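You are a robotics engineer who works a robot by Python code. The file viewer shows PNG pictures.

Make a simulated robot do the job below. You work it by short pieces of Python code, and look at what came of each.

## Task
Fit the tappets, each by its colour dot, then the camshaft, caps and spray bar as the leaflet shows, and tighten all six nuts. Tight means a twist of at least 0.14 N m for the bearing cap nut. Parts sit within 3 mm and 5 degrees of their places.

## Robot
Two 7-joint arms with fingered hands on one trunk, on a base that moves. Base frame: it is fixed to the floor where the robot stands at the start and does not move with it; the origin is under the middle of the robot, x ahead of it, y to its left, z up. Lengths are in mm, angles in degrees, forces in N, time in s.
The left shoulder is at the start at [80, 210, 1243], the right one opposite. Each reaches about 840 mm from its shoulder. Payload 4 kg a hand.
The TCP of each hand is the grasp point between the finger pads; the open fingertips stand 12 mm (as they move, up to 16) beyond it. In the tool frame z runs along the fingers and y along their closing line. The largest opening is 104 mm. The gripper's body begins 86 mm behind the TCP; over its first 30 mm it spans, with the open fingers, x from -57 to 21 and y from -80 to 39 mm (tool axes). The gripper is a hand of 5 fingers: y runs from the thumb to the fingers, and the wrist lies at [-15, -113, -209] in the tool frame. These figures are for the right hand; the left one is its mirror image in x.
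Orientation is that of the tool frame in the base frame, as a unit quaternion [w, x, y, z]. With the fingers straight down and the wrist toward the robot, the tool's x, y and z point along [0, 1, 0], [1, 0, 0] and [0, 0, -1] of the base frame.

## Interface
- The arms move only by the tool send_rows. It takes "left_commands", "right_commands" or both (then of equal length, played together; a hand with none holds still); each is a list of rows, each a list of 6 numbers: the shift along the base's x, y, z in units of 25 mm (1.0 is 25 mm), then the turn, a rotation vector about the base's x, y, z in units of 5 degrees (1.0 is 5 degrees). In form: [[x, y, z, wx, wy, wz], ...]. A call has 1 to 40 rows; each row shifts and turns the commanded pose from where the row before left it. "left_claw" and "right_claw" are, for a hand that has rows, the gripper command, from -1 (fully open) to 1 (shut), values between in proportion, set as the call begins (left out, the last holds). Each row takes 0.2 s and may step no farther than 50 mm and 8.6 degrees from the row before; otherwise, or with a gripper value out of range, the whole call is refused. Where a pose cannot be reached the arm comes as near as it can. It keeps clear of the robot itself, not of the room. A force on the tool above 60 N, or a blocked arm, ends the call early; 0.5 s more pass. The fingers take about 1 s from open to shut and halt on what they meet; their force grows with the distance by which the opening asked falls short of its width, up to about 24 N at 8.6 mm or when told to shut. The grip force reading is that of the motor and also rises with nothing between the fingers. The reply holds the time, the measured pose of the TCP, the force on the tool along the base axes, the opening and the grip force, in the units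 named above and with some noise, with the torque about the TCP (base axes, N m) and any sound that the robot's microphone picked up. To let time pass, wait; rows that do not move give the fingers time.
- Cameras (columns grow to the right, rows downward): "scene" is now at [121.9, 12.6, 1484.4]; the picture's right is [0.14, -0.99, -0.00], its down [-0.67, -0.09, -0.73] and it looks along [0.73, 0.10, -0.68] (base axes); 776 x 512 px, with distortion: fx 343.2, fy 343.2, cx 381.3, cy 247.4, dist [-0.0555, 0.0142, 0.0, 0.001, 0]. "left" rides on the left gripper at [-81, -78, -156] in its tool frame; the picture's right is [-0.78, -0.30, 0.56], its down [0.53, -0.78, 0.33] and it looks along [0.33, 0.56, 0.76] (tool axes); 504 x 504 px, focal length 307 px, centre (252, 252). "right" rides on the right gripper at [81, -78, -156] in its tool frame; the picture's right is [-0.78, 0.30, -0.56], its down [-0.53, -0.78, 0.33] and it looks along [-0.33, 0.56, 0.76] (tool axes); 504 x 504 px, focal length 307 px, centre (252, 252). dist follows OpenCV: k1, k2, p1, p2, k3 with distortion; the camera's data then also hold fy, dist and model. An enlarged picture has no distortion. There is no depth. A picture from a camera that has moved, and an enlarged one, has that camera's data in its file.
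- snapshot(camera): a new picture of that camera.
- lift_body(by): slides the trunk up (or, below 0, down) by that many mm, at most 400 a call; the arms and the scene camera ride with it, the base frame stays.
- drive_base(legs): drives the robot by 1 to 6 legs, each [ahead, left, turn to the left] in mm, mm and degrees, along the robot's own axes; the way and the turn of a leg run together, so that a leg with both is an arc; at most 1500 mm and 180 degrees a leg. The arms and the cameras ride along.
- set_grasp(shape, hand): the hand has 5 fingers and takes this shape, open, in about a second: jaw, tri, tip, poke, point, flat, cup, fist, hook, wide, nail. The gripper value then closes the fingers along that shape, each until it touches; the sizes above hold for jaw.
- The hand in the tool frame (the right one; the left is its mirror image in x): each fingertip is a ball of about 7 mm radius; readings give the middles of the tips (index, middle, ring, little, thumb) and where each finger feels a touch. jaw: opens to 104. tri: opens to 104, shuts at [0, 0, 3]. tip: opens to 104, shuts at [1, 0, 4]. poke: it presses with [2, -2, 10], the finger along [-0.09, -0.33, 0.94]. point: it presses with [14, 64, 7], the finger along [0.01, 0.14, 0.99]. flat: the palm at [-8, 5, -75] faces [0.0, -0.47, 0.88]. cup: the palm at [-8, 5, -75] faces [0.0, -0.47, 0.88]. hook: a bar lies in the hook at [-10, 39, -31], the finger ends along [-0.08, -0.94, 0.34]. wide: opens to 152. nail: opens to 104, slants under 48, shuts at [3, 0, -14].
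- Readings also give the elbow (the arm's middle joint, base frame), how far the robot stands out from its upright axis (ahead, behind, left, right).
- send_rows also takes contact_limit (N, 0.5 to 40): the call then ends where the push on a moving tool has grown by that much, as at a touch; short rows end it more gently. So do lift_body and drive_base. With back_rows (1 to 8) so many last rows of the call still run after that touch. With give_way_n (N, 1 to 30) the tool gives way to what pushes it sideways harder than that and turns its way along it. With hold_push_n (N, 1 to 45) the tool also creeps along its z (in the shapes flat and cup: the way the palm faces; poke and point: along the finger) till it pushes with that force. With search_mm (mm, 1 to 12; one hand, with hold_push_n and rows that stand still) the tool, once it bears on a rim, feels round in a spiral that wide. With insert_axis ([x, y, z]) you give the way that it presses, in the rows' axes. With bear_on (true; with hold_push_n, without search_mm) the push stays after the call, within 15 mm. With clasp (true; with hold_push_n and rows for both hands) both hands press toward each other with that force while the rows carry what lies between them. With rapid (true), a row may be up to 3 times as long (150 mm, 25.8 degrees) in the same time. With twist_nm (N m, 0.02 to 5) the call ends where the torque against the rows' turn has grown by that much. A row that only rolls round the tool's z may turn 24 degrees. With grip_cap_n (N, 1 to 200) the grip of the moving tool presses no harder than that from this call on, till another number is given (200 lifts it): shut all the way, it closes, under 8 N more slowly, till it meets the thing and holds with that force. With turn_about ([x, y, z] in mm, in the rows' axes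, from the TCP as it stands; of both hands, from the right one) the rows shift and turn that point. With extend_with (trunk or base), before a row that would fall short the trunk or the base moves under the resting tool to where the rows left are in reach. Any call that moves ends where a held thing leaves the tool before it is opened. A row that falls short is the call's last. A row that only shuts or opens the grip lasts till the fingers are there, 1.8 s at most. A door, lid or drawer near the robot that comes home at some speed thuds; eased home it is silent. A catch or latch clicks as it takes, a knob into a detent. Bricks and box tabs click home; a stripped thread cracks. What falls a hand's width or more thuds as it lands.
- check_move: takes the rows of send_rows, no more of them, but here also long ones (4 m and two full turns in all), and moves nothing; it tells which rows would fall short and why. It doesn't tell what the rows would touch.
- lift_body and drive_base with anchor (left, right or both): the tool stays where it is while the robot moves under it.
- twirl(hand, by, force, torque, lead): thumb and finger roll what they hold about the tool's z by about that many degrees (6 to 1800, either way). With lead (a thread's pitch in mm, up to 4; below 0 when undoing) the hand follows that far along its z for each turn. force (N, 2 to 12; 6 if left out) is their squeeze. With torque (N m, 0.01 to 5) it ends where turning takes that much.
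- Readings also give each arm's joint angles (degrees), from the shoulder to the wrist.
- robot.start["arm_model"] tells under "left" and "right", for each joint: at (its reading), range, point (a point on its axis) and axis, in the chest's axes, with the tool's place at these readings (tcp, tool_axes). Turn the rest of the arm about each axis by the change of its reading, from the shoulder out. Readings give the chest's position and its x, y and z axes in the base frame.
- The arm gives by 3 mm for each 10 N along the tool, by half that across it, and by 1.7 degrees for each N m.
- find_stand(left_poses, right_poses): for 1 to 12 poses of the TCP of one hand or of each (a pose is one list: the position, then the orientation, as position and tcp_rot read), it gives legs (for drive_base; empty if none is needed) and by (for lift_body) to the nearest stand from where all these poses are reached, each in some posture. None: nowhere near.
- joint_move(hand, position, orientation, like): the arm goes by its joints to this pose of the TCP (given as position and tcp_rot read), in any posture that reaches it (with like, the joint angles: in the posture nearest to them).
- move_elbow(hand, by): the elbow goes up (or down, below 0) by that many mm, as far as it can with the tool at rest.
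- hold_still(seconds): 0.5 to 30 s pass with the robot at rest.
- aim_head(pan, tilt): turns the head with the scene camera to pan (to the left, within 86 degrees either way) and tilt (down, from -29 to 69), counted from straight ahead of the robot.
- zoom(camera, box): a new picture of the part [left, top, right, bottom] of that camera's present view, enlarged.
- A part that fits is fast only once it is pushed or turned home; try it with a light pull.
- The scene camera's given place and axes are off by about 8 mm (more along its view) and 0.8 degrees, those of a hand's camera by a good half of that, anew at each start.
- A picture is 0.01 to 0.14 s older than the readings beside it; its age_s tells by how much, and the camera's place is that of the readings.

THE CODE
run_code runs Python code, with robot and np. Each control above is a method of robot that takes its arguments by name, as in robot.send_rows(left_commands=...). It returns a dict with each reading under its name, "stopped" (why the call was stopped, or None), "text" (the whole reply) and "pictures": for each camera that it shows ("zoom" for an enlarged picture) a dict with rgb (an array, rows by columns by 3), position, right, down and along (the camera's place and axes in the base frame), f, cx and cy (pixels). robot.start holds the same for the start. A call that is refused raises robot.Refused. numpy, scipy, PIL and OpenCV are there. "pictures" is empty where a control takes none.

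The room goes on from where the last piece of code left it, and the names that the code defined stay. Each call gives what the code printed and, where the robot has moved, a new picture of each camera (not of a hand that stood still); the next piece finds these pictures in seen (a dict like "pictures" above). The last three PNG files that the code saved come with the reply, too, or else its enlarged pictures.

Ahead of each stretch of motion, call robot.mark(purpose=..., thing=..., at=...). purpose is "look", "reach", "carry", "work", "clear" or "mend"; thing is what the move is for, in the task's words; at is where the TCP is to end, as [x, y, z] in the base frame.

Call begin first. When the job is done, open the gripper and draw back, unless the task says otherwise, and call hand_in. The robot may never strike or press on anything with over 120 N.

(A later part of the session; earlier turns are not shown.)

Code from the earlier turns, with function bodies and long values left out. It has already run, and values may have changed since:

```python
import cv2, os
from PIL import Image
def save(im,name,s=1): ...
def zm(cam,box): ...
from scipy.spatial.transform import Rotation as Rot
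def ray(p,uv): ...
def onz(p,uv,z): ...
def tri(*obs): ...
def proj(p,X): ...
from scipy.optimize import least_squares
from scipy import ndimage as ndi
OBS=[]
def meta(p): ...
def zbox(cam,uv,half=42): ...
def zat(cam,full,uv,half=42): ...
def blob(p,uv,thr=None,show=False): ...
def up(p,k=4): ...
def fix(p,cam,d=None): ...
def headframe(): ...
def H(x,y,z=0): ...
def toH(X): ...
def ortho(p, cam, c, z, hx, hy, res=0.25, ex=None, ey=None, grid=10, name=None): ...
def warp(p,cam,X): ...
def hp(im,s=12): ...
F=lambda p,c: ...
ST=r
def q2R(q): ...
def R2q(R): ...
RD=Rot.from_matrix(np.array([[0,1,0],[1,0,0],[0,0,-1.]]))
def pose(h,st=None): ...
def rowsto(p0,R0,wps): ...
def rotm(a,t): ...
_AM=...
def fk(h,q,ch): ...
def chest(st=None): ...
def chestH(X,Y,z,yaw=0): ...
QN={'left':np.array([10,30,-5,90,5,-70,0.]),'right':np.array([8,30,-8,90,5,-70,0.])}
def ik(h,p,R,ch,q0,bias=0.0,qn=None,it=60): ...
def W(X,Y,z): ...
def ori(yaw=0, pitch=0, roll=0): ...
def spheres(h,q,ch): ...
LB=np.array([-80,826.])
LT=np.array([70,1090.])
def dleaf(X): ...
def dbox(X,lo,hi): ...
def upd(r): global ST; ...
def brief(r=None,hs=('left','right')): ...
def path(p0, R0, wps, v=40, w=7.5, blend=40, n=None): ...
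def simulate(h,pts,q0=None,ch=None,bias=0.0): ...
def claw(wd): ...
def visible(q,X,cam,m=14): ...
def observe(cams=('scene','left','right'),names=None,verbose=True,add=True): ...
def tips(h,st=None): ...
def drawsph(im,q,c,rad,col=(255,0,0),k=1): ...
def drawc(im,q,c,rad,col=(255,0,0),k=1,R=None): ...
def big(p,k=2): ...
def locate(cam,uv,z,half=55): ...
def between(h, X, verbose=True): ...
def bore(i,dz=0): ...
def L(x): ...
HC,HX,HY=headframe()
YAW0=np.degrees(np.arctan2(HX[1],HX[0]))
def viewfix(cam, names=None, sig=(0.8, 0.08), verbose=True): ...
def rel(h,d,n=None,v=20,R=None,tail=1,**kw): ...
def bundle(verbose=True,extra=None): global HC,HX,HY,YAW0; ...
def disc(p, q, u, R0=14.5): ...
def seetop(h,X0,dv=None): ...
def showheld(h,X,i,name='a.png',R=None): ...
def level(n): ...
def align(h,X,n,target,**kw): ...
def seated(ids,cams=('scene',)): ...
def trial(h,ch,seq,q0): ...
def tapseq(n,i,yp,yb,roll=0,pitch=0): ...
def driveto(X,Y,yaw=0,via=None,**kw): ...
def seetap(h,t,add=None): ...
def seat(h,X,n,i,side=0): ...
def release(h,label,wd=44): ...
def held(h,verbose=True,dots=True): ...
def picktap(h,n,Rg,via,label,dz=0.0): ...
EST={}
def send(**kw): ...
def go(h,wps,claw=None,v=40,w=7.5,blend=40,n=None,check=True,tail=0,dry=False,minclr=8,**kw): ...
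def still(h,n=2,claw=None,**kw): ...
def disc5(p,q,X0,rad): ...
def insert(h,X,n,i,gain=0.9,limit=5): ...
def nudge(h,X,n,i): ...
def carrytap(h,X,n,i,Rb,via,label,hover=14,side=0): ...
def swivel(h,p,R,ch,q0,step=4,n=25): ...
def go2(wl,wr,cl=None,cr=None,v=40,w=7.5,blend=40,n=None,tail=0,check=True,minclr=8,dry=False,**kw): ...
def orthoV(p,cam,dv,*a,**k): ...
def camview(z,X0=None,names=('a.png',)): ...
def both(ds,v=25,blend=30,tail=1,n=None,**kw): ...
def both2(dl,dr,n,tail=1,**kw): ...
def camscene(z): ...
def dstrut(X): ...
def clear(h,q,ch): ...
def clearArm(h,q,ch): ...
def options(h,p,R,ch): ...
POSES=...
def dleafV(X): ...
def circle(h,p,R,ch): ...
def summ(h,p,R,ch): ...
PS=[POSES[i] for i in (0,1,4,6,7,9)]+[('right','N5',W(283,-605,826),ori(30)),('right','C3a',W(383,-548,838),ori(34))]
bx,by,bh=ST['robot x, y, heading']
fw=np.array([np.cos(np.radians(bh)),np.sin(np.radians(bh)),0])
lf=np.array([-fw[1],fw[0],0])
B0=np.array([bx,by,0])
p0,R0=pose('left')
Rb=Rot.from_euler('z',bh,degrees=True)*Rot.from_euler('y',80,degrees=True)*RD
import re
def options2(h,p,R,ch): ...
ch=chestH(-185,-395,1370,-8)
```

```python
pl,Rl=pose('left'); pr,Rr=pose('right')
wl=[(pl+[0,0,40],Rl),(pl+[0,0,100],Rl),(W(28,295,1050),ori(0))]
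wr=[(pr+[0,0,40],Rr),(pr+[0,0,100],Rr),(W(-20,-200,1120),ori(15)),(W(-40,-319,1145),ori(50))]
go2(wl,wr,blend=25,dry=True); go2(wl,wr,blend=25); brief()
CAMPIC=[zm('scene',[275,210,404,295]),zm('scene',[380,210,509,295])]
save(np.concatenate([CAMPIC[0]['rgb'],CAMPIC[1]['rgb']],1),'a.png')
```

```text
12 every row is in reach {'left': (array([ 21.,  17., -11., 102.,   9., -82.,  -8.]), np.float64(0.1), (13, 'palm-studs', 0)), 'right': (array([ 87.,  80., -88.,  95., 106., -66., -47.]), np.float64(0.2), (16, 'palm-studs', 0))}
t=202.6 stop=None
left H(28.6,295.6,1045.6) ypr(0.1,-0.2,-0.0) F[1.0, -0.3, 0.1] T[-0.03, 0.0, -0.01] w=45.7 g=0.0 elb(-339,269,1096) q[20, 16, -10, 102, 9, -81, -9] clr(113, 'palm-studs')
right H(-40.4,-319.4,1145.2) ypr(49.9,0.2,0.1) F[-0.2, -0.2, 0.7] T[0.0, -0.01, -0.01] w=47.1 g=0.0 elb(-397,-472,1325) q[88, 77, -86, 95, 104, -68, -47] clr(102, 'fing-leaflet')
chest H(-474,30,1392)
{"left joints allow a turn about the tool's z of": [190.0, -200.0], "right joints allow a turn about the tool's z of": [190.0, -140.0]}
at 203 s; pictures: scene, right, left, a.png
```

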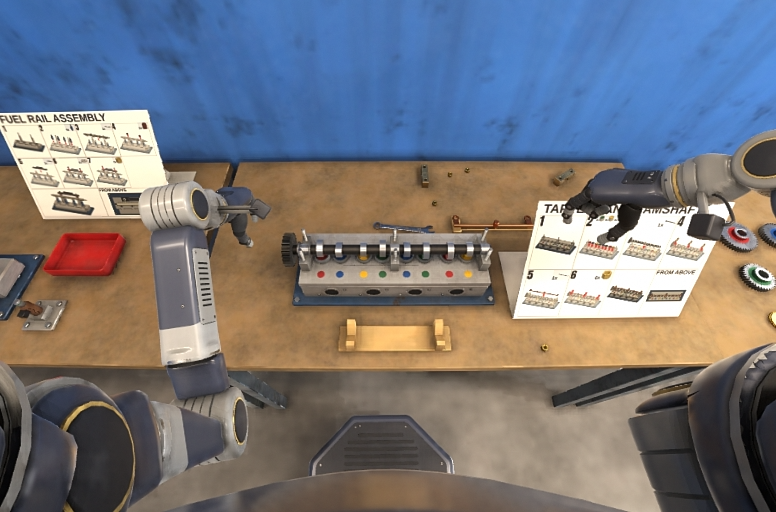

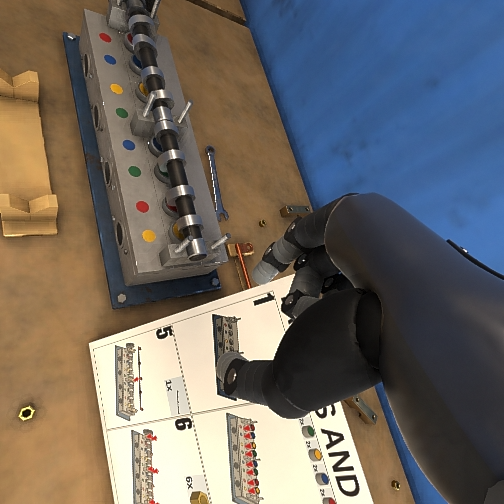

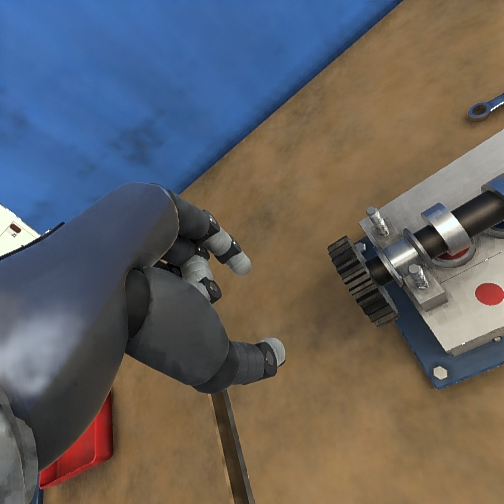

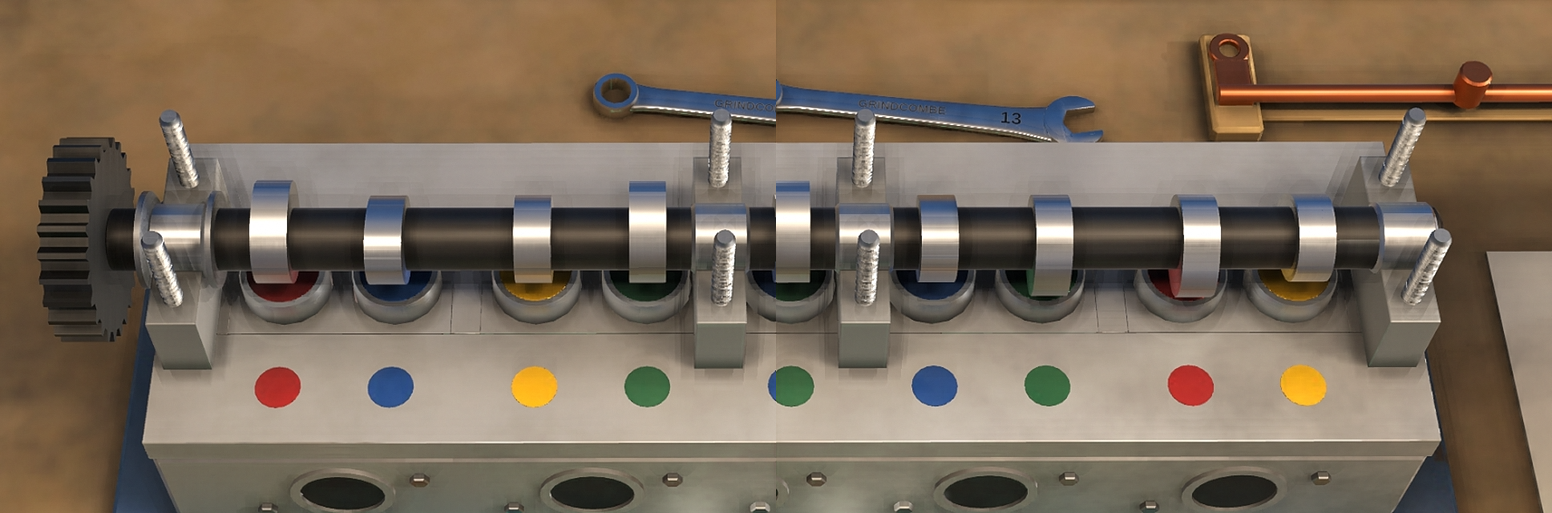

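```python
CAPZ=843.3
robot.mark(purpose='reach',thing='bearing cap',at=L(W(385.6,-104.4,838)))
driveto(-205,-368); EST.clear()
upd(robot.aim_head(pan=10,tilt=62))
upd(robot.set_grasp(shape='tri',hand='left')); upd(robot.set_grasp(shape='tri',hand='right')); brief()
```

```text
t=208.8 stop=None
left H(299.3,-105.8,1046.0) ypr(-1.2,0.1,-0.2) F[0.4, -0.1, -0.4] T[0.0, 0.02, 0.03] w=102.5 g=0.1 elb(-69,-124,1096) q[21, 16, -10, 102, 9, -81, -9] clr(74, 'elbow-studs')
right H(216.1,-718.4,1145.3) ypr(48.5,0.1,0.0) F[0.0, -0.4, 0.3] T[0.02, 0.02, 0.0] w=95.6 g=0.0 elb(-144,-865,1322) q[88, 78, -86, 95, 104, -68, -47] clr(142, 'thumb-leaflet')
chest H(-210,-360,1392)
at 209 s; pictures: scene, right, left
```

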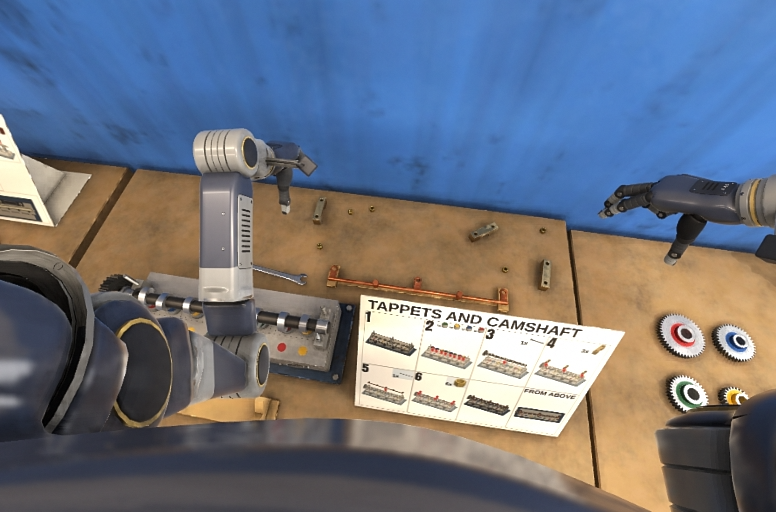

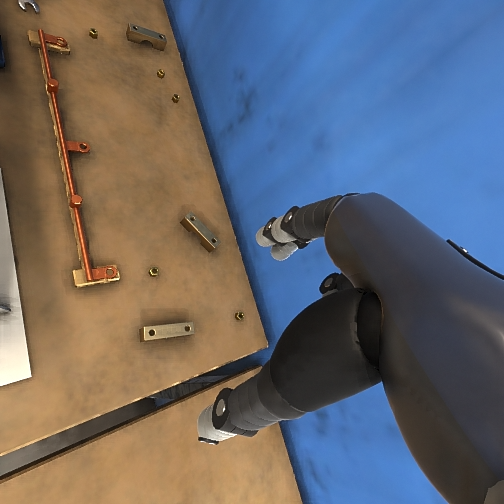

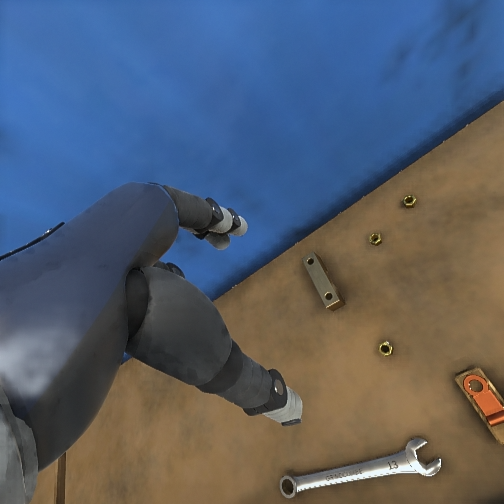

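```python
def seg(a,b,n):
    a=np.array(a,float); b=np.array(b,float); t=np.linspace(.06,.94,n)[:,None]; return a+t*(b-a),np.tile((b-a)/np.linalg.norm(b-a),(n,1))
def circ(c,r,n):
    t=np.linspace(0,2*np.pi,n,endpoint=False); return np.array(c,float)+r*np.stack([np.cos(t),np.sin(t),0*t],1),np.stack([-np.sin(t),np.cos(t),0*t],1)
def model(parts): return np.concatenate([p for p,_ in parts]),np.concatenate([t for _,t in parts])
a_,b_=37.8,9.3
CAPM=model([seg((-a_,-b_,-.1),(a_,-b_,-.1),40),seg((-a_,b_,-.1),(a_,b_,-.1),40),seg((a_,-b_,-.1),(a_,b_,-.1),12),seg((-a_,-b_,-.1),(-a_,b_,-.1),12),circ((27,0,-.2),4.75,36),circ((-27,0,-.2),4.75,36)])
def fitmodel(views,M,X0,R0,sig=(5,5,3,3,3,5),ranges=(4,2,1,.6),name=None):
    # views: [(pic,calibrated camera)], M: edge points and tangents in the part's frame
    x=np.zeros(6); P,Tn=M; labs=[cv2.GaussianBlur(cv2.cvtColor(p['rgb'].astype(np.float32)/255,cv2.COLOR_RGB2LAB),(0,0),0.8) for p,_ in views]
    def tf(x,P): return X0+x[:3]+(Rot.from_rotvec(np.radians(x[3:]))*R0).apply(P)
    for rg in ranges:
        data=[]
        for (p,q),lab in zip(views,labs):
            Xw=tf(x,P); uv=proj(q,Xw); tv=proj(q,tf(x,P+0.1*Tn))-uv; tv/=np.linalg.norm(tv,axis=1)[:,None]; nv=tv[:,::-1]*[1,-1]
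            sc=q['f']/((Xw-q['position'])@q['along']); s=np.linspace(-rg,rg,41); U=uv[:,None]+nv[:,None]*(s[None,:]*sc[:,None])[...,None]
            f=lambda U:np.stack([ndi.map_coordinates(lab[...,c],[U[...,1]-.5,U[...,0]-.5],order=1,mode='nearest') for c in range(3)],-1)
            G=np.linalg.norm(sum(f(U+nv[:,None]*1.2+tv[:,None]*o)-f(U-nv[:,None]*1.2+tv[:,None]*o) for o in (-2,0,2)),axis=-1)/3
            Gs=np.sqrt(G)*np.exp(-(s/rg)**2*0.5); k=Gs.argmax(1); ii=np.arange(len(P)); hh,ww=lab.shape[:2]
            ok=(G[ii,k]>2.0)&(k>0)&(k<40)&(uv[:,0]>2)&(uv[:,0]<ww-2)&(uv[:,1]>2)&(uv[:,1]<hh-2)
            data.append((q,ok,U[ii,k][ok],nv[ok],sc[ok]))
        def res(x): return np.concatenate([((proj(q,tf(x,P[ok])).reshape(-1,2)-u)*n_).sum(1)/s_ for q,ok,u,n_,s_ in data if ok.sum()]+[x/np.array(sig)*0.3])
        x=least_squares(res,x,loss='cauchy',f_scale=rg*0.2).x
    e=np.abs(res(x)[:-6]); X=X0+x[:3]; R=Rot.from_rotvec(np.radians(x[3:]))*R0
    if name:
        ims=[]
        for p,q in views:
            k=1008/p['rgb'].shape[0] if len(views)==1 else 760/p['rgb'].shape[0]; im=big(p,k)
            for u in proj(q,X+R.apply(P))*k-.5: cv2.circle(im,(int(u[0]*16),int(u[1]*16)),20,(255,0,0),-1,cv2.LINE_AA,4)
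            ims.append(im)
        hmin=min(i.shape[0] for i in ims); Image.fromarray(np.concatenate([i[:hmin] for i in ims],1)).save(name)
    return X,R,(round(float(np.median(e)),3),int((e<.25).sum()),len(P)*len(views))
def RH(yaw=0): return Rot.from_euler('z',YAW0+yaw,degrees=True)
def ypr(R): return (RH().inv()*R).as_euler('ZYX',degrees=True)
def look(cam,X,rad,dots=False,dv=None):
    if dots and dv is None:
        n0=len(OBS); 
        try: dv=viewfix(cam,verbose=False)
        except Exception: dv=None
        look.nd=len(OBS)-n0
    full=robot.snapshot(camera=cam)['pictures'][cam]; qf=fix(full,cam,dv)
    half=max(42,rad*qf['f']/((X-qf['position'])@qf['along'])); p=zm(cam,zbox(cam,proj(qf,X),min(half,250))); return p,fix(p,cam,dv)
def show(tag,X,R,e): print(tag,np.append(toH(X)[:2],X[2]),'ypr',ypr(R),e)
C1=(W(385.6,-104.4,CAPZ),RH(-0.8))
X,R,e=fitmodel([look('left',C1[0],50),look('scene',C1[0],50)],CAPM,*C1,name='b.png'); show('C1',X,R,e)
go('left',[(W(375,-104,960),ori(-1)),(X+[0,0,35],ori(-1))],claw=claw(92),tail=1,minclr=3); brief(hs=['left'])
X,R,e=fitmodel([look('left',X,50)],CAPM,X,R,name='a.png'); show('C1',X,R,e)
```

```text
C1 [ 384.34 -105.01  843.59] ypr [-0.82 -0.64  1.63] (0.064, 325, 352)
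t=214.0 stop=None
left H(386.3,-107.5,875.9) ypr(-1.3,-0.1,-0.1) F[0.0, 0.4, -0.2] T[0.01, 0.0, 0.01] w=92.9 g=0.2 elb(-27,-121,1112) q[16, 24, -11, 57, 11, -45, -10] clr(38, 'fing-wall')
chest H(-210,-360,1392)
{"left joints allow a turn about the tool's z of": [70.0, -90.0]}
C1 [ 384.32 -106.07  844.13] ypr [-0.76 -0.13  1.5 ] (0.057, 156, 176)
at 214 s; pictures: scene, left, b.png, a.png
```

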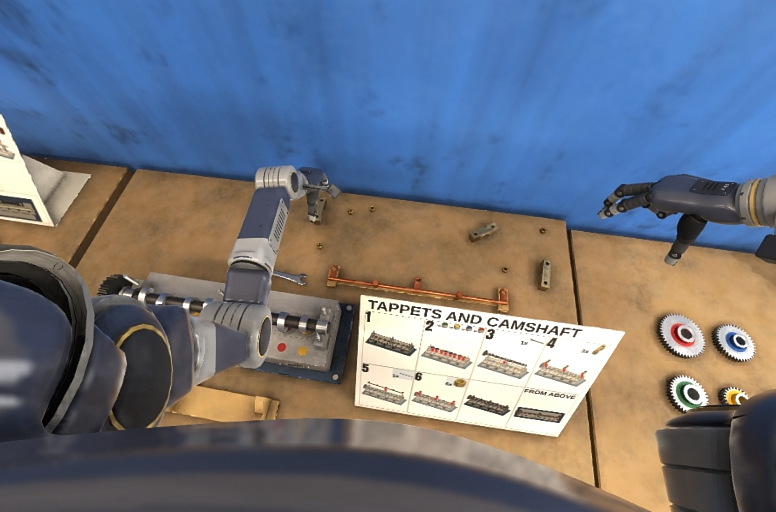

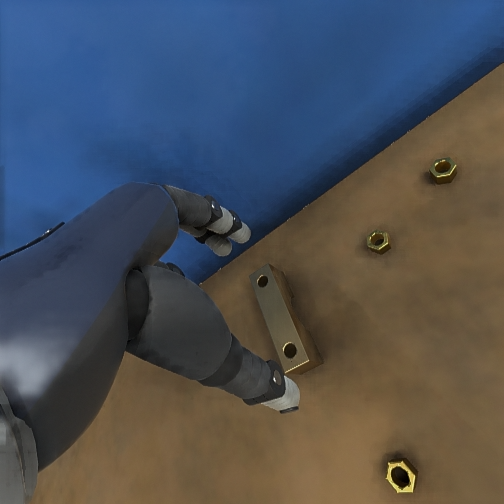

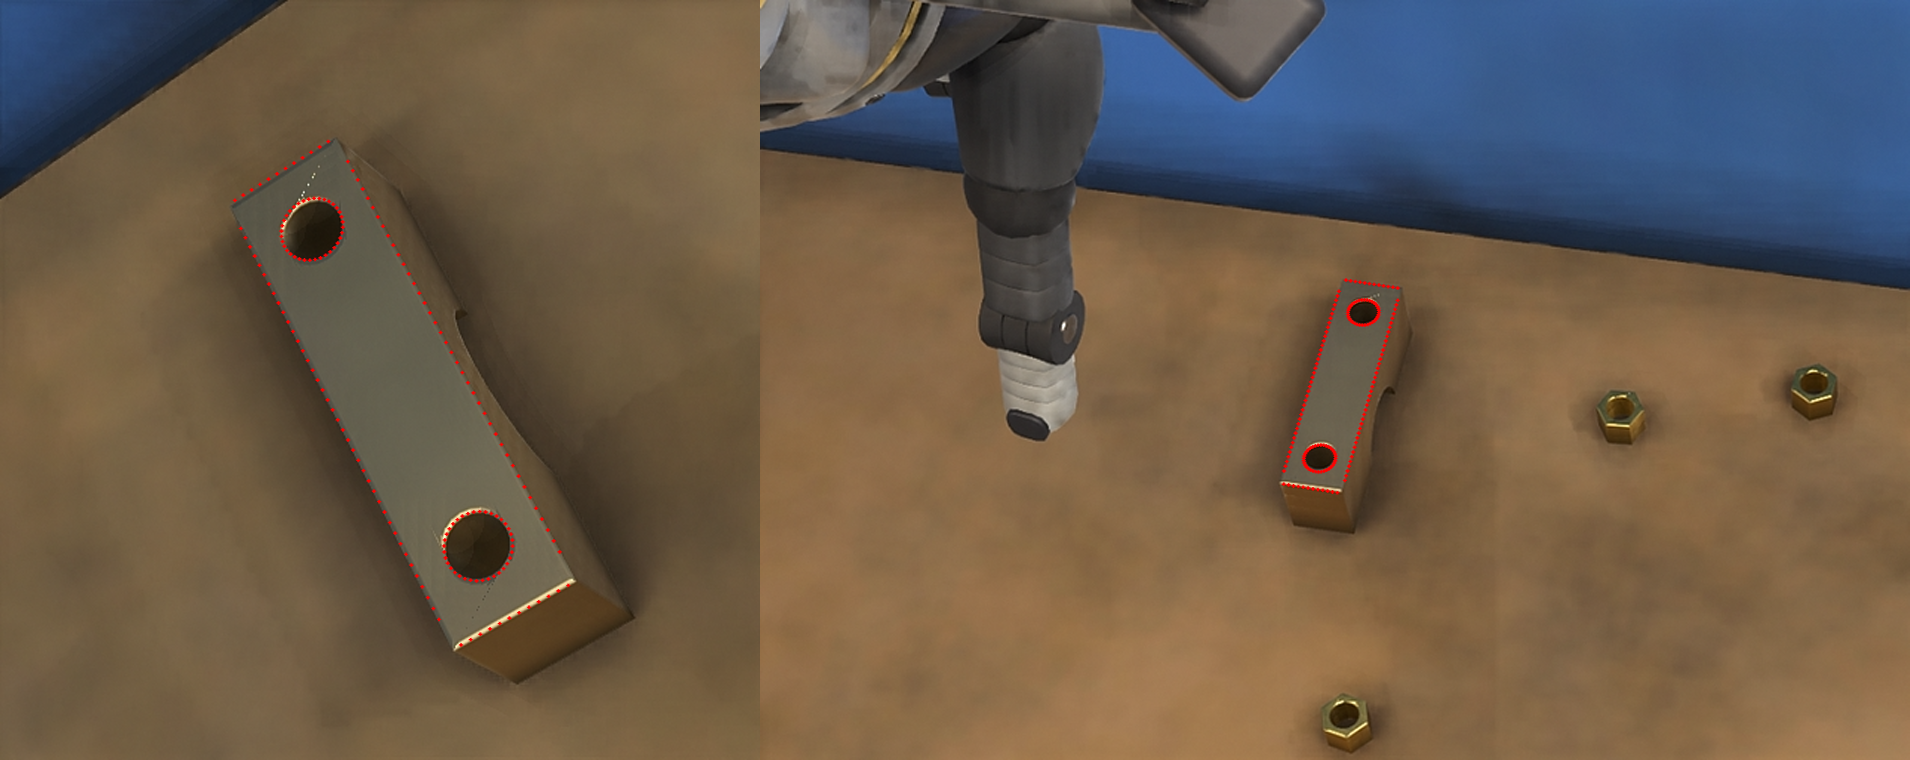

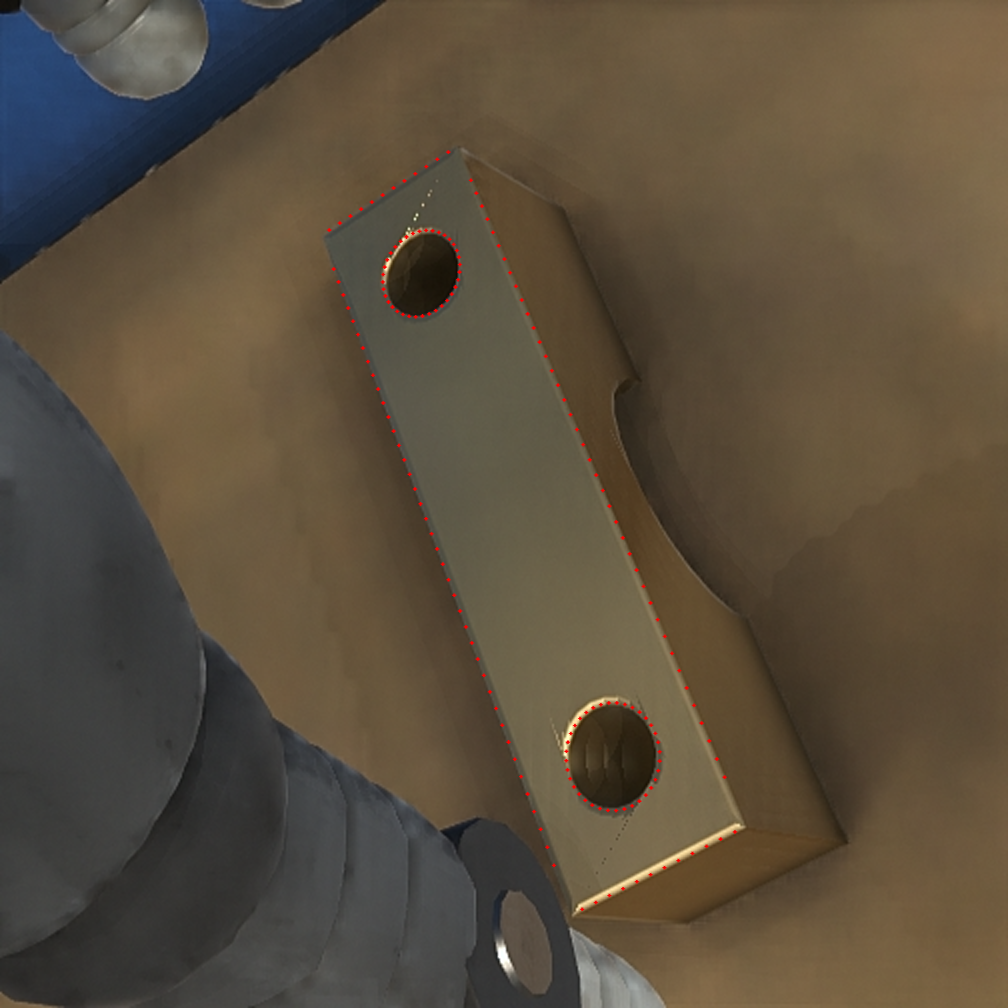

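```python
def capmodel(X,R,q,hh=24):
    c=R.inv().apply(q['position']-X); sy=np.sign(c[1]); sx=np.sign(c[0]); parts=[(CAPM[0],CAPM[1])]
    if abs(c[1])>25: parts+=[seg((15.5,sy*9.4,-hh),(38,sy*9.4,-hh),16),seg((-15.5,sy*9.4,-hh),(-38,sy*9.4,-hh),16),seg((-sx*38,sy*9.4,-1),(-sx*38,sy*9.4,-hh),10),seg((sx*38,sy*9.4,-1),(sx*38,sy*9.4,-hh),10)]
    if abs(c[0])>50: parts+=[seg((sx*38,-9.4,-hh),(sx*38,9.4,-hh),10)]
    return model(parts)
v=look('left',X,50)
for hh in (22,23,24,25):
    Xa,Ra,e=fitmodel([v],capmodel(X,R,v[1],hh),X,RH(-0.8),ranges=(2,1,.6)); show(hh,Xa,Ra,e)
CH=24
def seecap(h,X,R,dots=False,name=None,sig=(5,5,3,2,2,3),extra=(),ranges=(4,2,1,.6),verbose=True):
    vs=[look(h,X-[0,0,8],52,dots)]+[look(c,X,52,dots) for c in extra]
    X,R,e=fitmodel(vs,capmodel(X,R,vs[0][1],CH),X,R,sig=sig,name=name,ranges=ranges); seecap.e=e
    if verbose: show('cap',X,R,e); pp,Rt=pose(h); print('   in tool',Rt.inv().apply(X-pp))
    return X,R
X,R=seecap('left',X,RH(-0.8))
Rg=ori(ypr(R)[0]); tg=X.copy(); tg[2]=CAPZ-4.0
go('left',[(tg+Rg.apply([0,0.5,0]),Rg)],v=14,tail=1,check=False); brief(hs=['left'])
X,R=seecap('left',X,R,name='a.png')
```

```text
22 [ 383.88 -106.58  845.13] ypr [-0.39  0.76  0.64] (0.048, 220, 238)
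23 [ 384.13 -106.29  844.43] ypr [-0.59  0.27  1.28] (0.045, 223, 238)
24 [ 384.36 -106.04  843.83] ypr [-0.74 -0.13  1.95] (0.059, 219, 238)
25 [ 384.55 -105.83  843.32] ypr [-0.92 -0.53  2.56] (0.05, 216, 238)
cap [ 384.36 -106.04  843.86] ypr [-0.72 -0.13  1.94] (0.059, 222, 238)
   in tool [ 1.47 -1.95 32.04]
t=218.4 stop=None
left H(383.8,-106.2,840.1) ypr(-0.7,0.0,-0.2) F[0.2, 0.3, 0.1] T[-0.03, 0.02, -0.04] w=92.9 g=0.1 elb(-24,-125,1110) q[15, 25, -10, 49, 12, -38, -11] clr(40, 'fing-wall')
chest H(-210,-360,1392)
{"left joints allow a turn about the tool's z of": [60.0, -80.0]}
cap [ 385.65 -106.91  843.64] ypr [-0.65 -0.09  0.31] (0.065, 206, 238)
   in tool [-0.65  1.9  -3.54]
at 219 s; pictures: scene, left, a.png
```

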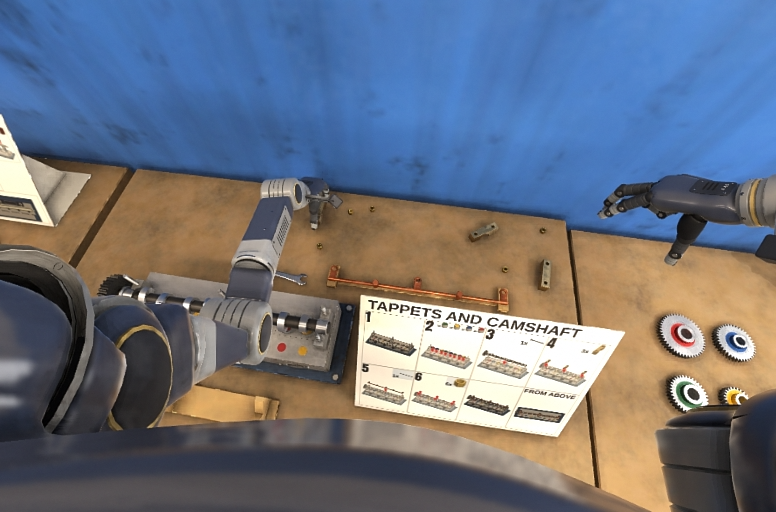

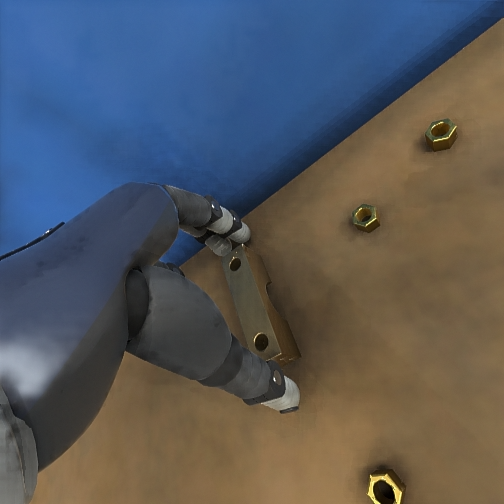

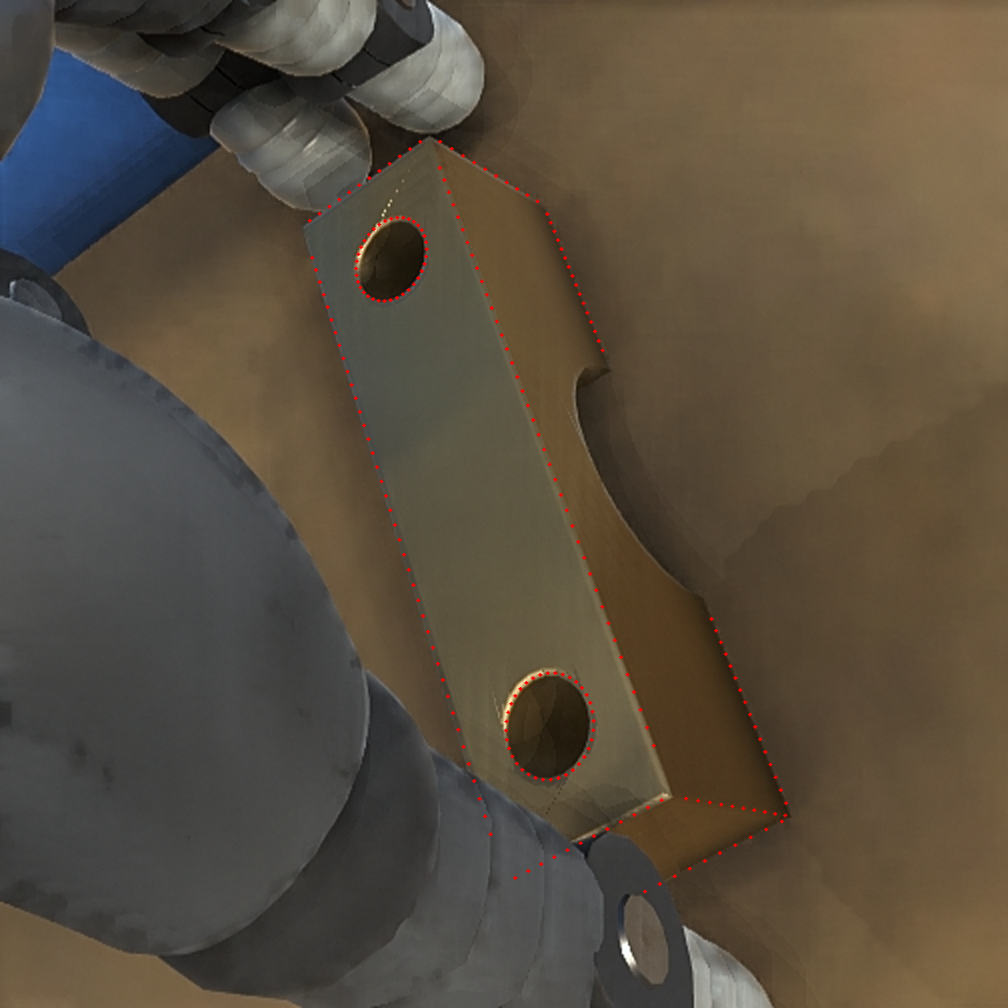

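```python
def grip(h,cap,tries=3):
    still(h,n=1,claw=1,grip_cap_n=cap)
    for k in range(tries):
        if ST[h+'_gripper_force']>0.75*min(cap,24): break
        still(h,n=2,claw=1,grip_cap_n=cap)
    print('grip',ST[h+'_gripper_force'],ST[h+'_grip_width'],ST.get(h+'_touch'))
def inhand(h,X,R): pp,Rt=pose(h); return Rt.inv().apply(X-pp),Rt.inv()*R
def fromhand(h,G): pp,Rt=pose(h); return pp+Rt.apply(G[0]),Rt*G[1]
def toolfor(G,X,R): Rt=R*G[1].inv(); return X-Rt.apply(G[0]),Rt
grip('left',14); X,R=seecap('left',X,R); G=inhand('left',X,R)
robot.mark(purpose='carry',thing='bearing cap',at=L(H(46,208,56)))
pp,Rt=pose('left'); tp,tR=toolfor(G,H(46,208,79.5+24+10),RH())
wps=[(pp+[0,0,70]-10*HX,Rt),(W(290,20,1010),Rt),(tp+60*HX+[0,0,22],tR),(tp+[0,0,18],tR),(tp,tR)]
go('left',wps,blend=22,tail=1,minclr=3); brief(hs=['left'])
X,R=seecap('left',*fromhand('left',G),dots=True,name='a.png'); print(look.nd)
```

```text
grip 14.2 70.1 [[-9.9, 36.4, 4.1], [9.5, 37.4, 3.9], None, None, [-0.6, -39.2, 3.1]]
cap [ 383.32 -106.05  842.49] ypr [-1.76 -0.57  0.12] (0.074, 174, 238)
   in tool [ 0.18 -0.45 -2.29]
t=226.2 stop=None
left H(46.9,208.6,1018.0) ypr(1.3,-0.6,-0.1) F[-0.9, 0.9, -1.0] T[0.01, 0.02, 0.0] w=69.8 g=13.9 elb(-86,-53,1107) q[70, 24, 15, 86, 31, -102, -74] clr(77, 'palm-studs')
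chest H(-209,-360,1393)
{'left_touch': [[-9.2, 36.0, 4.3], [8.6, 36.6, 4.4], None, None, [0.1, -39.2, 3.0]], "left joints allow a turn about the tool's z of": [140.0, -260.0]}
cap [  45.75  209.06 1020.23] ypr [ 0.67  1.13 -0.22] (0.094, 184, 238)
   in tool [ 0.5  -1.12 -2.22]
2
at 227 s; pictures: scene, left, a.png
```

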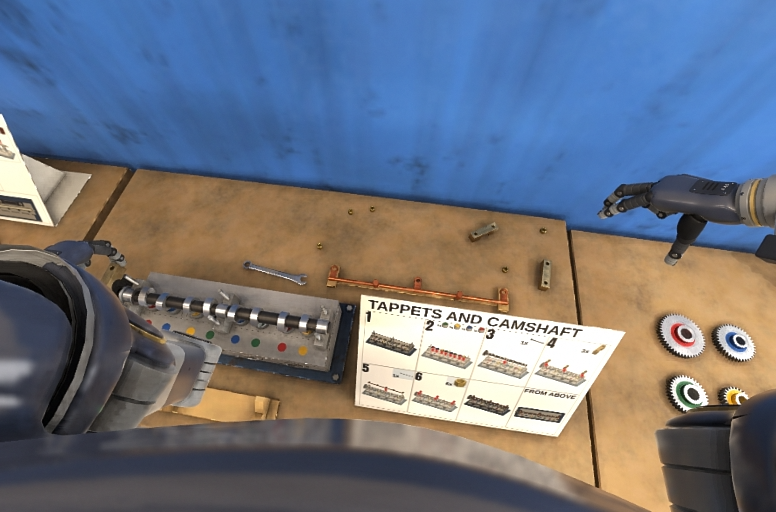

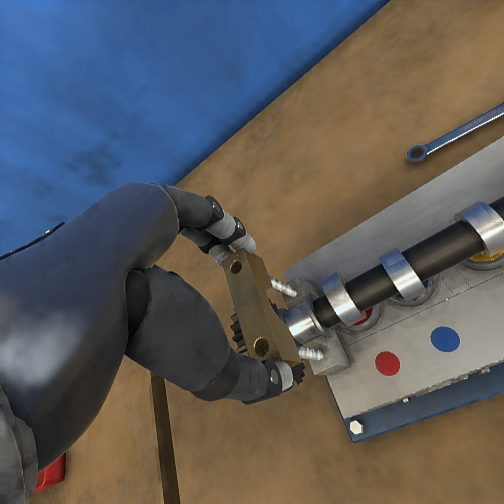

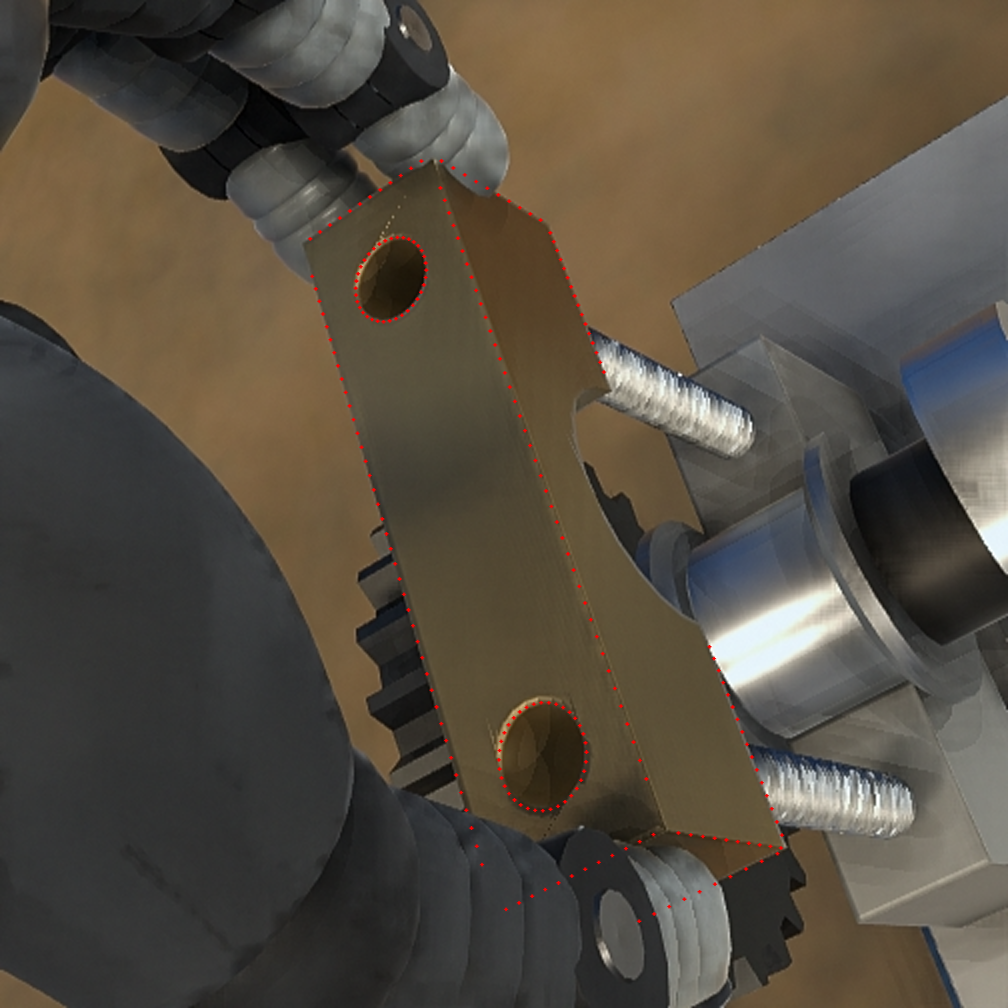

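```python
def alignpart(h,X,R,Xt,Rt_,n=None,v=6,gainR=0.8,**kw):
    pp,Rt=pose(h); dR=Rot.from_rotvec((Rt_*R.inv()).as_rotvec()*gainR)
    return go(h,[(Xt+dR.apply(pp-X),dR*Rt)],check=False,tail=1,v=v,n=n,**kw)
def holes(X,R): return [toH(X+R.apply([s*27,0,-CH])) for s in (-1,1)]
G=inhand('left',X,R)
alignpart('left',X,R,H(46,208,79.5+24+3),RH(),contact_limit=3)
X,R=seecap('left',*fromhand('left',G),dots=True,ranges=(2.5,1,.6)); print(holes(X,R),look.nd); G=inhand('left',X,R)
```

```text
cap [  45.98  209.13 1012.72] ypr [ 0.23 -0.15 -0.57] (0.071, 169, 238)
   in tool [ 0.64 -1.64 -3.43]
[array([ 19.04, 208.79,  83.64]), array([ 73.04, 209.  ,  83.78])] 2
at 231 s; pictures: scene, left, 943_zoom.png, 944_zoom.png, 946_zoom.png
```

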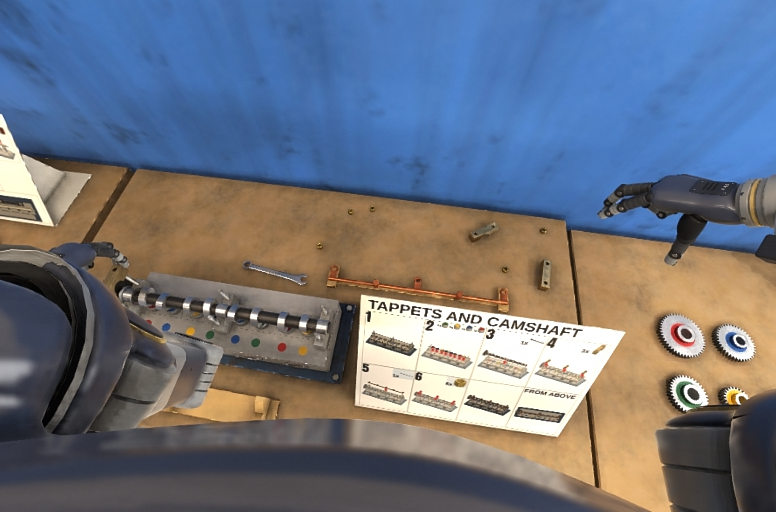

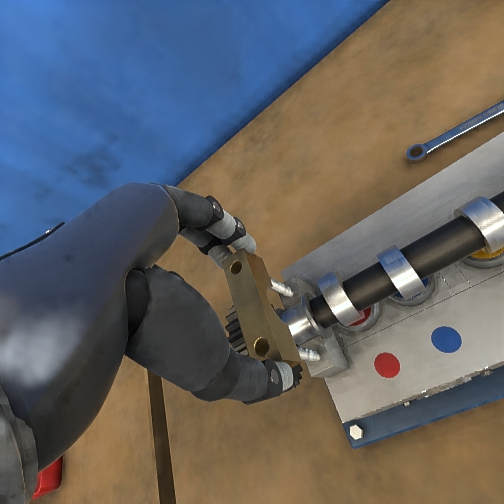

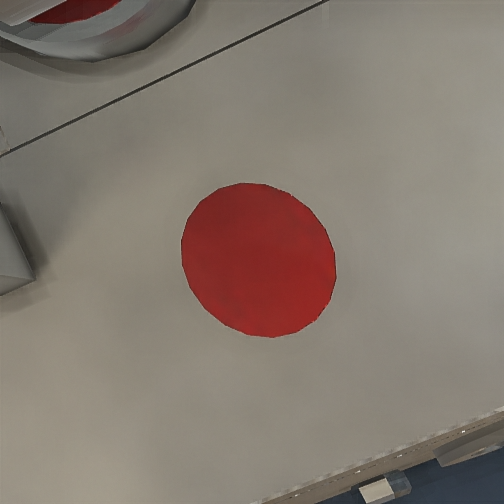

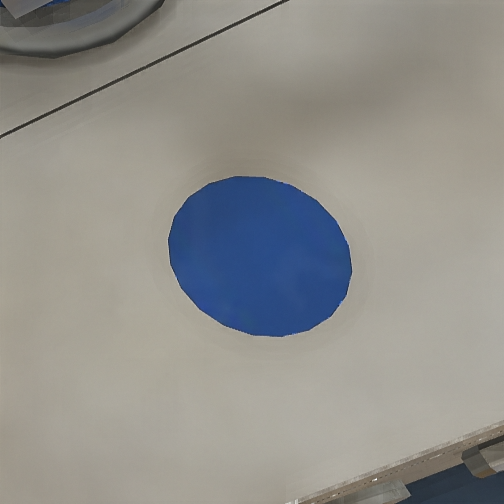

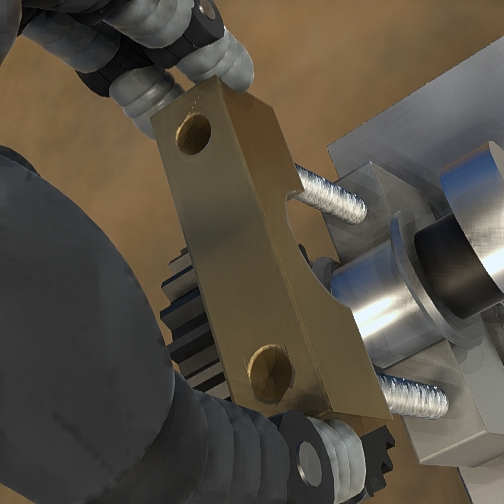

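```python
def slidecap(h,X,R,y,extra=1.5,limit=5,stop=0):
    B=X+R.apply([0,0,-CH]); d=(H(46,y)-B)*0.9+0.4*(pose(h)[0]-EST.get(h,pose(h)[0])); d[2]=0; depth=B[2]-HC[2]-36+extra-stop
    rows=([[*L(d/25),0,0,0]] if np.linalg.norm(d)>0.3 else [])+[[0,0,-2.5/25,0,0,0]]*3
    rest=depth-7.5; k=int(np.ceil(rest/4.8)); rows+=[[0,0,-rest/k/25,0,0,0]]*k
    send(**{h+'_commands':rows},contact_limit=limit); brief(hs=[h])
slidecap('left',X,R,208)
X,R=seecap('left',*fromhand('left',G),dots=True,name='a.png'); print(holes(X,R))
```

```text
t=235.5 stop=None
left H(47.2,207.2,961.4) ypr(0.9,0.3,0.0) F[3.7, -1.4, 3.0] T[-0.04, -0.04, -0.04] w=69.2 g=14.4 elb(-94,-72,1103) q[70, 20, 16, 79, 32, -94, -80] clr(21, 'palm-studs')
chest H(-209,-360,1393)
{'left_touch': [[-8.6, 37.2, 4.4], [8.8, 37.5, 4.1], None, None, [-1.0, -39.2, 3.1]], "left joints allow a turn about the tool's z of": [130.0, -250.0]}
cap [ 45.46 208.41 964.88] ypr [ 0.12  0.46 -0.89] (0.092, 178, 238)
   in tool [ 1.24 -1.72 -3.49]
[array([ 18.27, 207.98,  36.09]), array([ 72.27, 208.1 ,  35.67])]
at 236 s; pictures: scene, left, a.png
```

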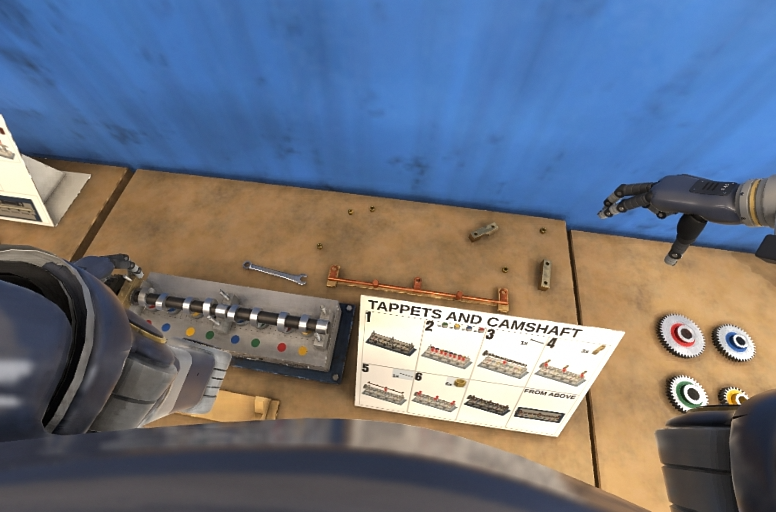

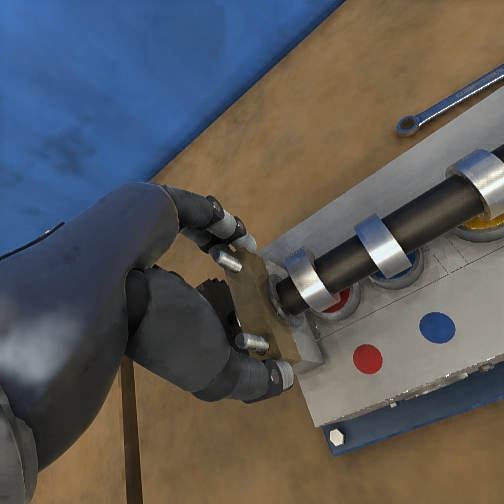

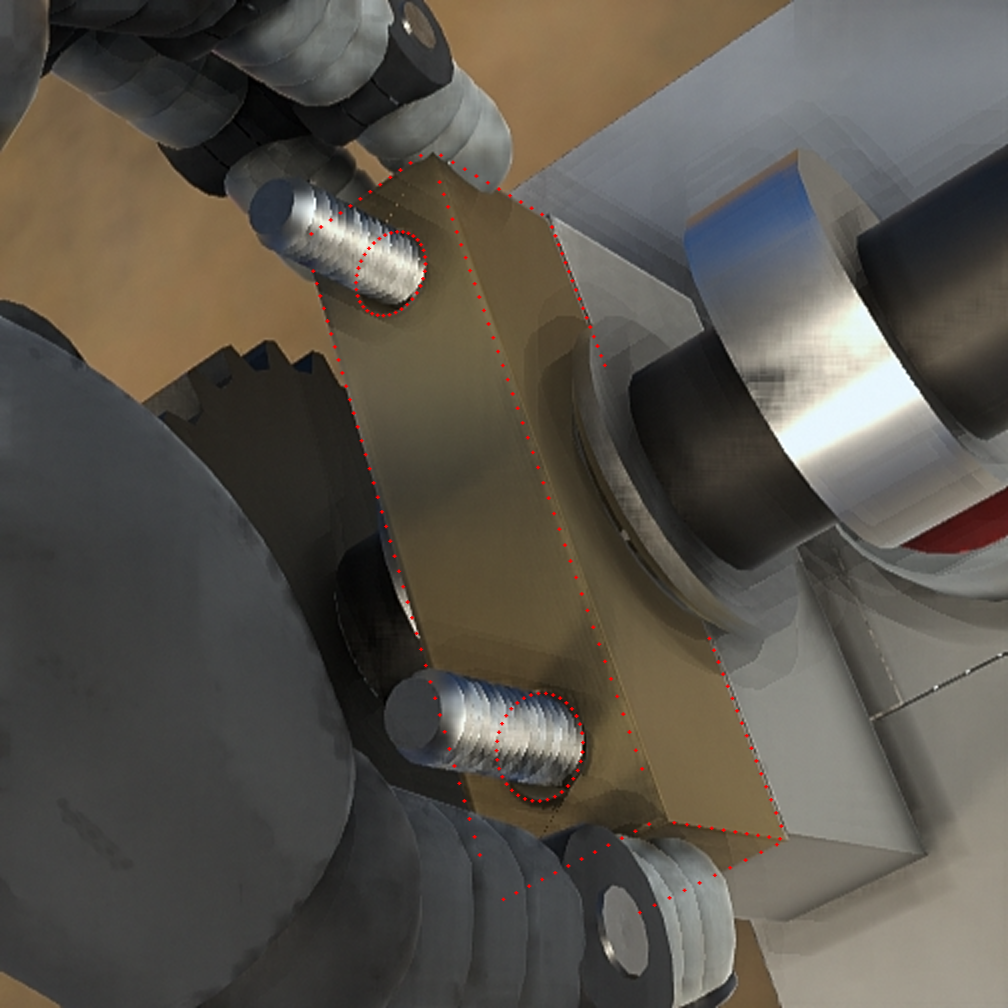

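```python
via=release('left','bearing cap',92); EST['left']=pose('left')[0]
pp,Rt=pose('left')
for tgt,yw in ((W(-20,300,1060),50),(W(60,300,1060),50),(W(120,250,1060),40)):
    wps=[(pp+[0,0,30],Rt),(pp+[0,0,70],Rt),(tgt,ori(yw))]
    q,e,c=simulate('left',path(pp,Rt,wps,blend=20)); print(toH(tgt)[:2],q,e,c,toH(fk('left',q,chest())[2][3]))
    for o in swivel('left',tgt,ori(yw),chest(),q,step=5,n=14)[::3]: print('   ',o[0],o[2],o[3])
```

```text
[-20. 300.] [ 71.  28.  22.  90.  14. -88. -39.] 0.2 (41, 'palm-studs', 0) [-79.39 -36.41 213.72]
    -6 [-165.0, -31.0, 1119.0] [104.0, 28.0, -23.0, 90.0, 28.0, -83.0, -25.0]
    -3 [-122.0, -35.0, 1115.0] [88.0, 27.0, -1.0, 90.0, 21.0, -86.0, -32.0]
    1 [-64.0, -36.0, 1122.0] [66.0, 29.0, 29.0, 90.0, 11.0, -89.0, -42.0]
    4 [-13.0, -33.0, 1141.0] [52.0, 36.0, 51.0, 90.0, 1.0, -90.0, -52.0]
    7 [43.0, -24.0, 1181.0] [42.0, 46.0, 70.0, 90.0, -11.0, -89.0, -64.0]
    10 [89.0, -6.0, 1244.0] [39.0, 61.0, 87.0, 90.0, -25.0, -84.0, -78.0]
    13 [110.0, 19.0, 1325.0] [40.0, 76.0, 102.0, 90.0, -38.0, -76.0, -91.0]
[ 60. 300.] [ 62.  30.  18.  87.   9. -83. -28.] 0.0 (41, 'palm-studs', 0) [-58.85 -36.92 218.01]
    -8 [-179.0, 1.0, 1138.0] [104.0, 35.0, -42.0, 87.0, 29.0, -76.0, -7.0]
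    -5 [-132.0, -17.0, 1123.0] [89.0, 30.0, -20.0, 87.0, 21.0, -80.0, -15.0]
    -2 [-89.0, -30.0, 1120.0] [73.0, 29.0, 3.0, 87.0, 14.0, -82.0, -23.0]
    2 [-29.0, -44.0, 1130.0] [52.0, 32.0, 33.0, 87.0, 3.0, -84.0, -34.0]
    5 [24.0, -51.0, 1154.0] [39.0, 40.0, 54.0, 87.0, -7.0, -83.0, -45.0]
    8 [80.0, -51.0, 1200.0] [31.0, 51.0, 74.0, 87.0, -19.0, -81.0, -58.0]
    11 [123.0, -40.0, 1270.0] [29.0, 66.0, 91.0, 87.0, -31.0, -74.0, -71.0]
    14 [137.0, -17.0, 1353.0] [31.0, 81.0, 106.0, 87.0, -43.0, -65.0, -84.0]
[120. 250.] [ 56.  27.  14.  91.  11. -84. -28.] 0.0 (40, 'palm-studs', 0) [-56.73 -56.06 211.22]
    -9 [-180.0, 8.0, 1142.0] [103.0, 36.0, -53.0, 91.0, 32.0, -75.0, -4.0]
    -6 [-136.0, -20.0, 1122.0] [89.0, 29.0, -31.0, 91.0, 25.0, -80.0, -13.0]
    -3 [-96.0, -40.0, 1115.0] [73.0, 26.0, -8.0, 91.0, 18.0, -83.0, -20.0]
    1 [-44.0, -62.0, 1118.0] [51.0, 28.0, 22.0, 91.0, 9.0, -85.0, -30.0]
    4 [2.0, -78.0, 1132.0] [35.0, 32.0, 44.0, 91.0, 1.0, -86.0, -39.0]
    7 [57.0, -91.0, 1164.0] [24.0, 42.0, 64.0, 91.0, -10.0, -85.0, -51.0]
    10 [112.0, -95.0, 1221.0] [19.0, 56.0, 82.0, 91.0, -22.0, -81.0, -65.0]
    13 [149.0, -83.0, 1299.0] [18.0, 71.0, 98.0, 91.0, -35.0, -73.0, -79.0]
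at 239 s; pictures: scene, left
```

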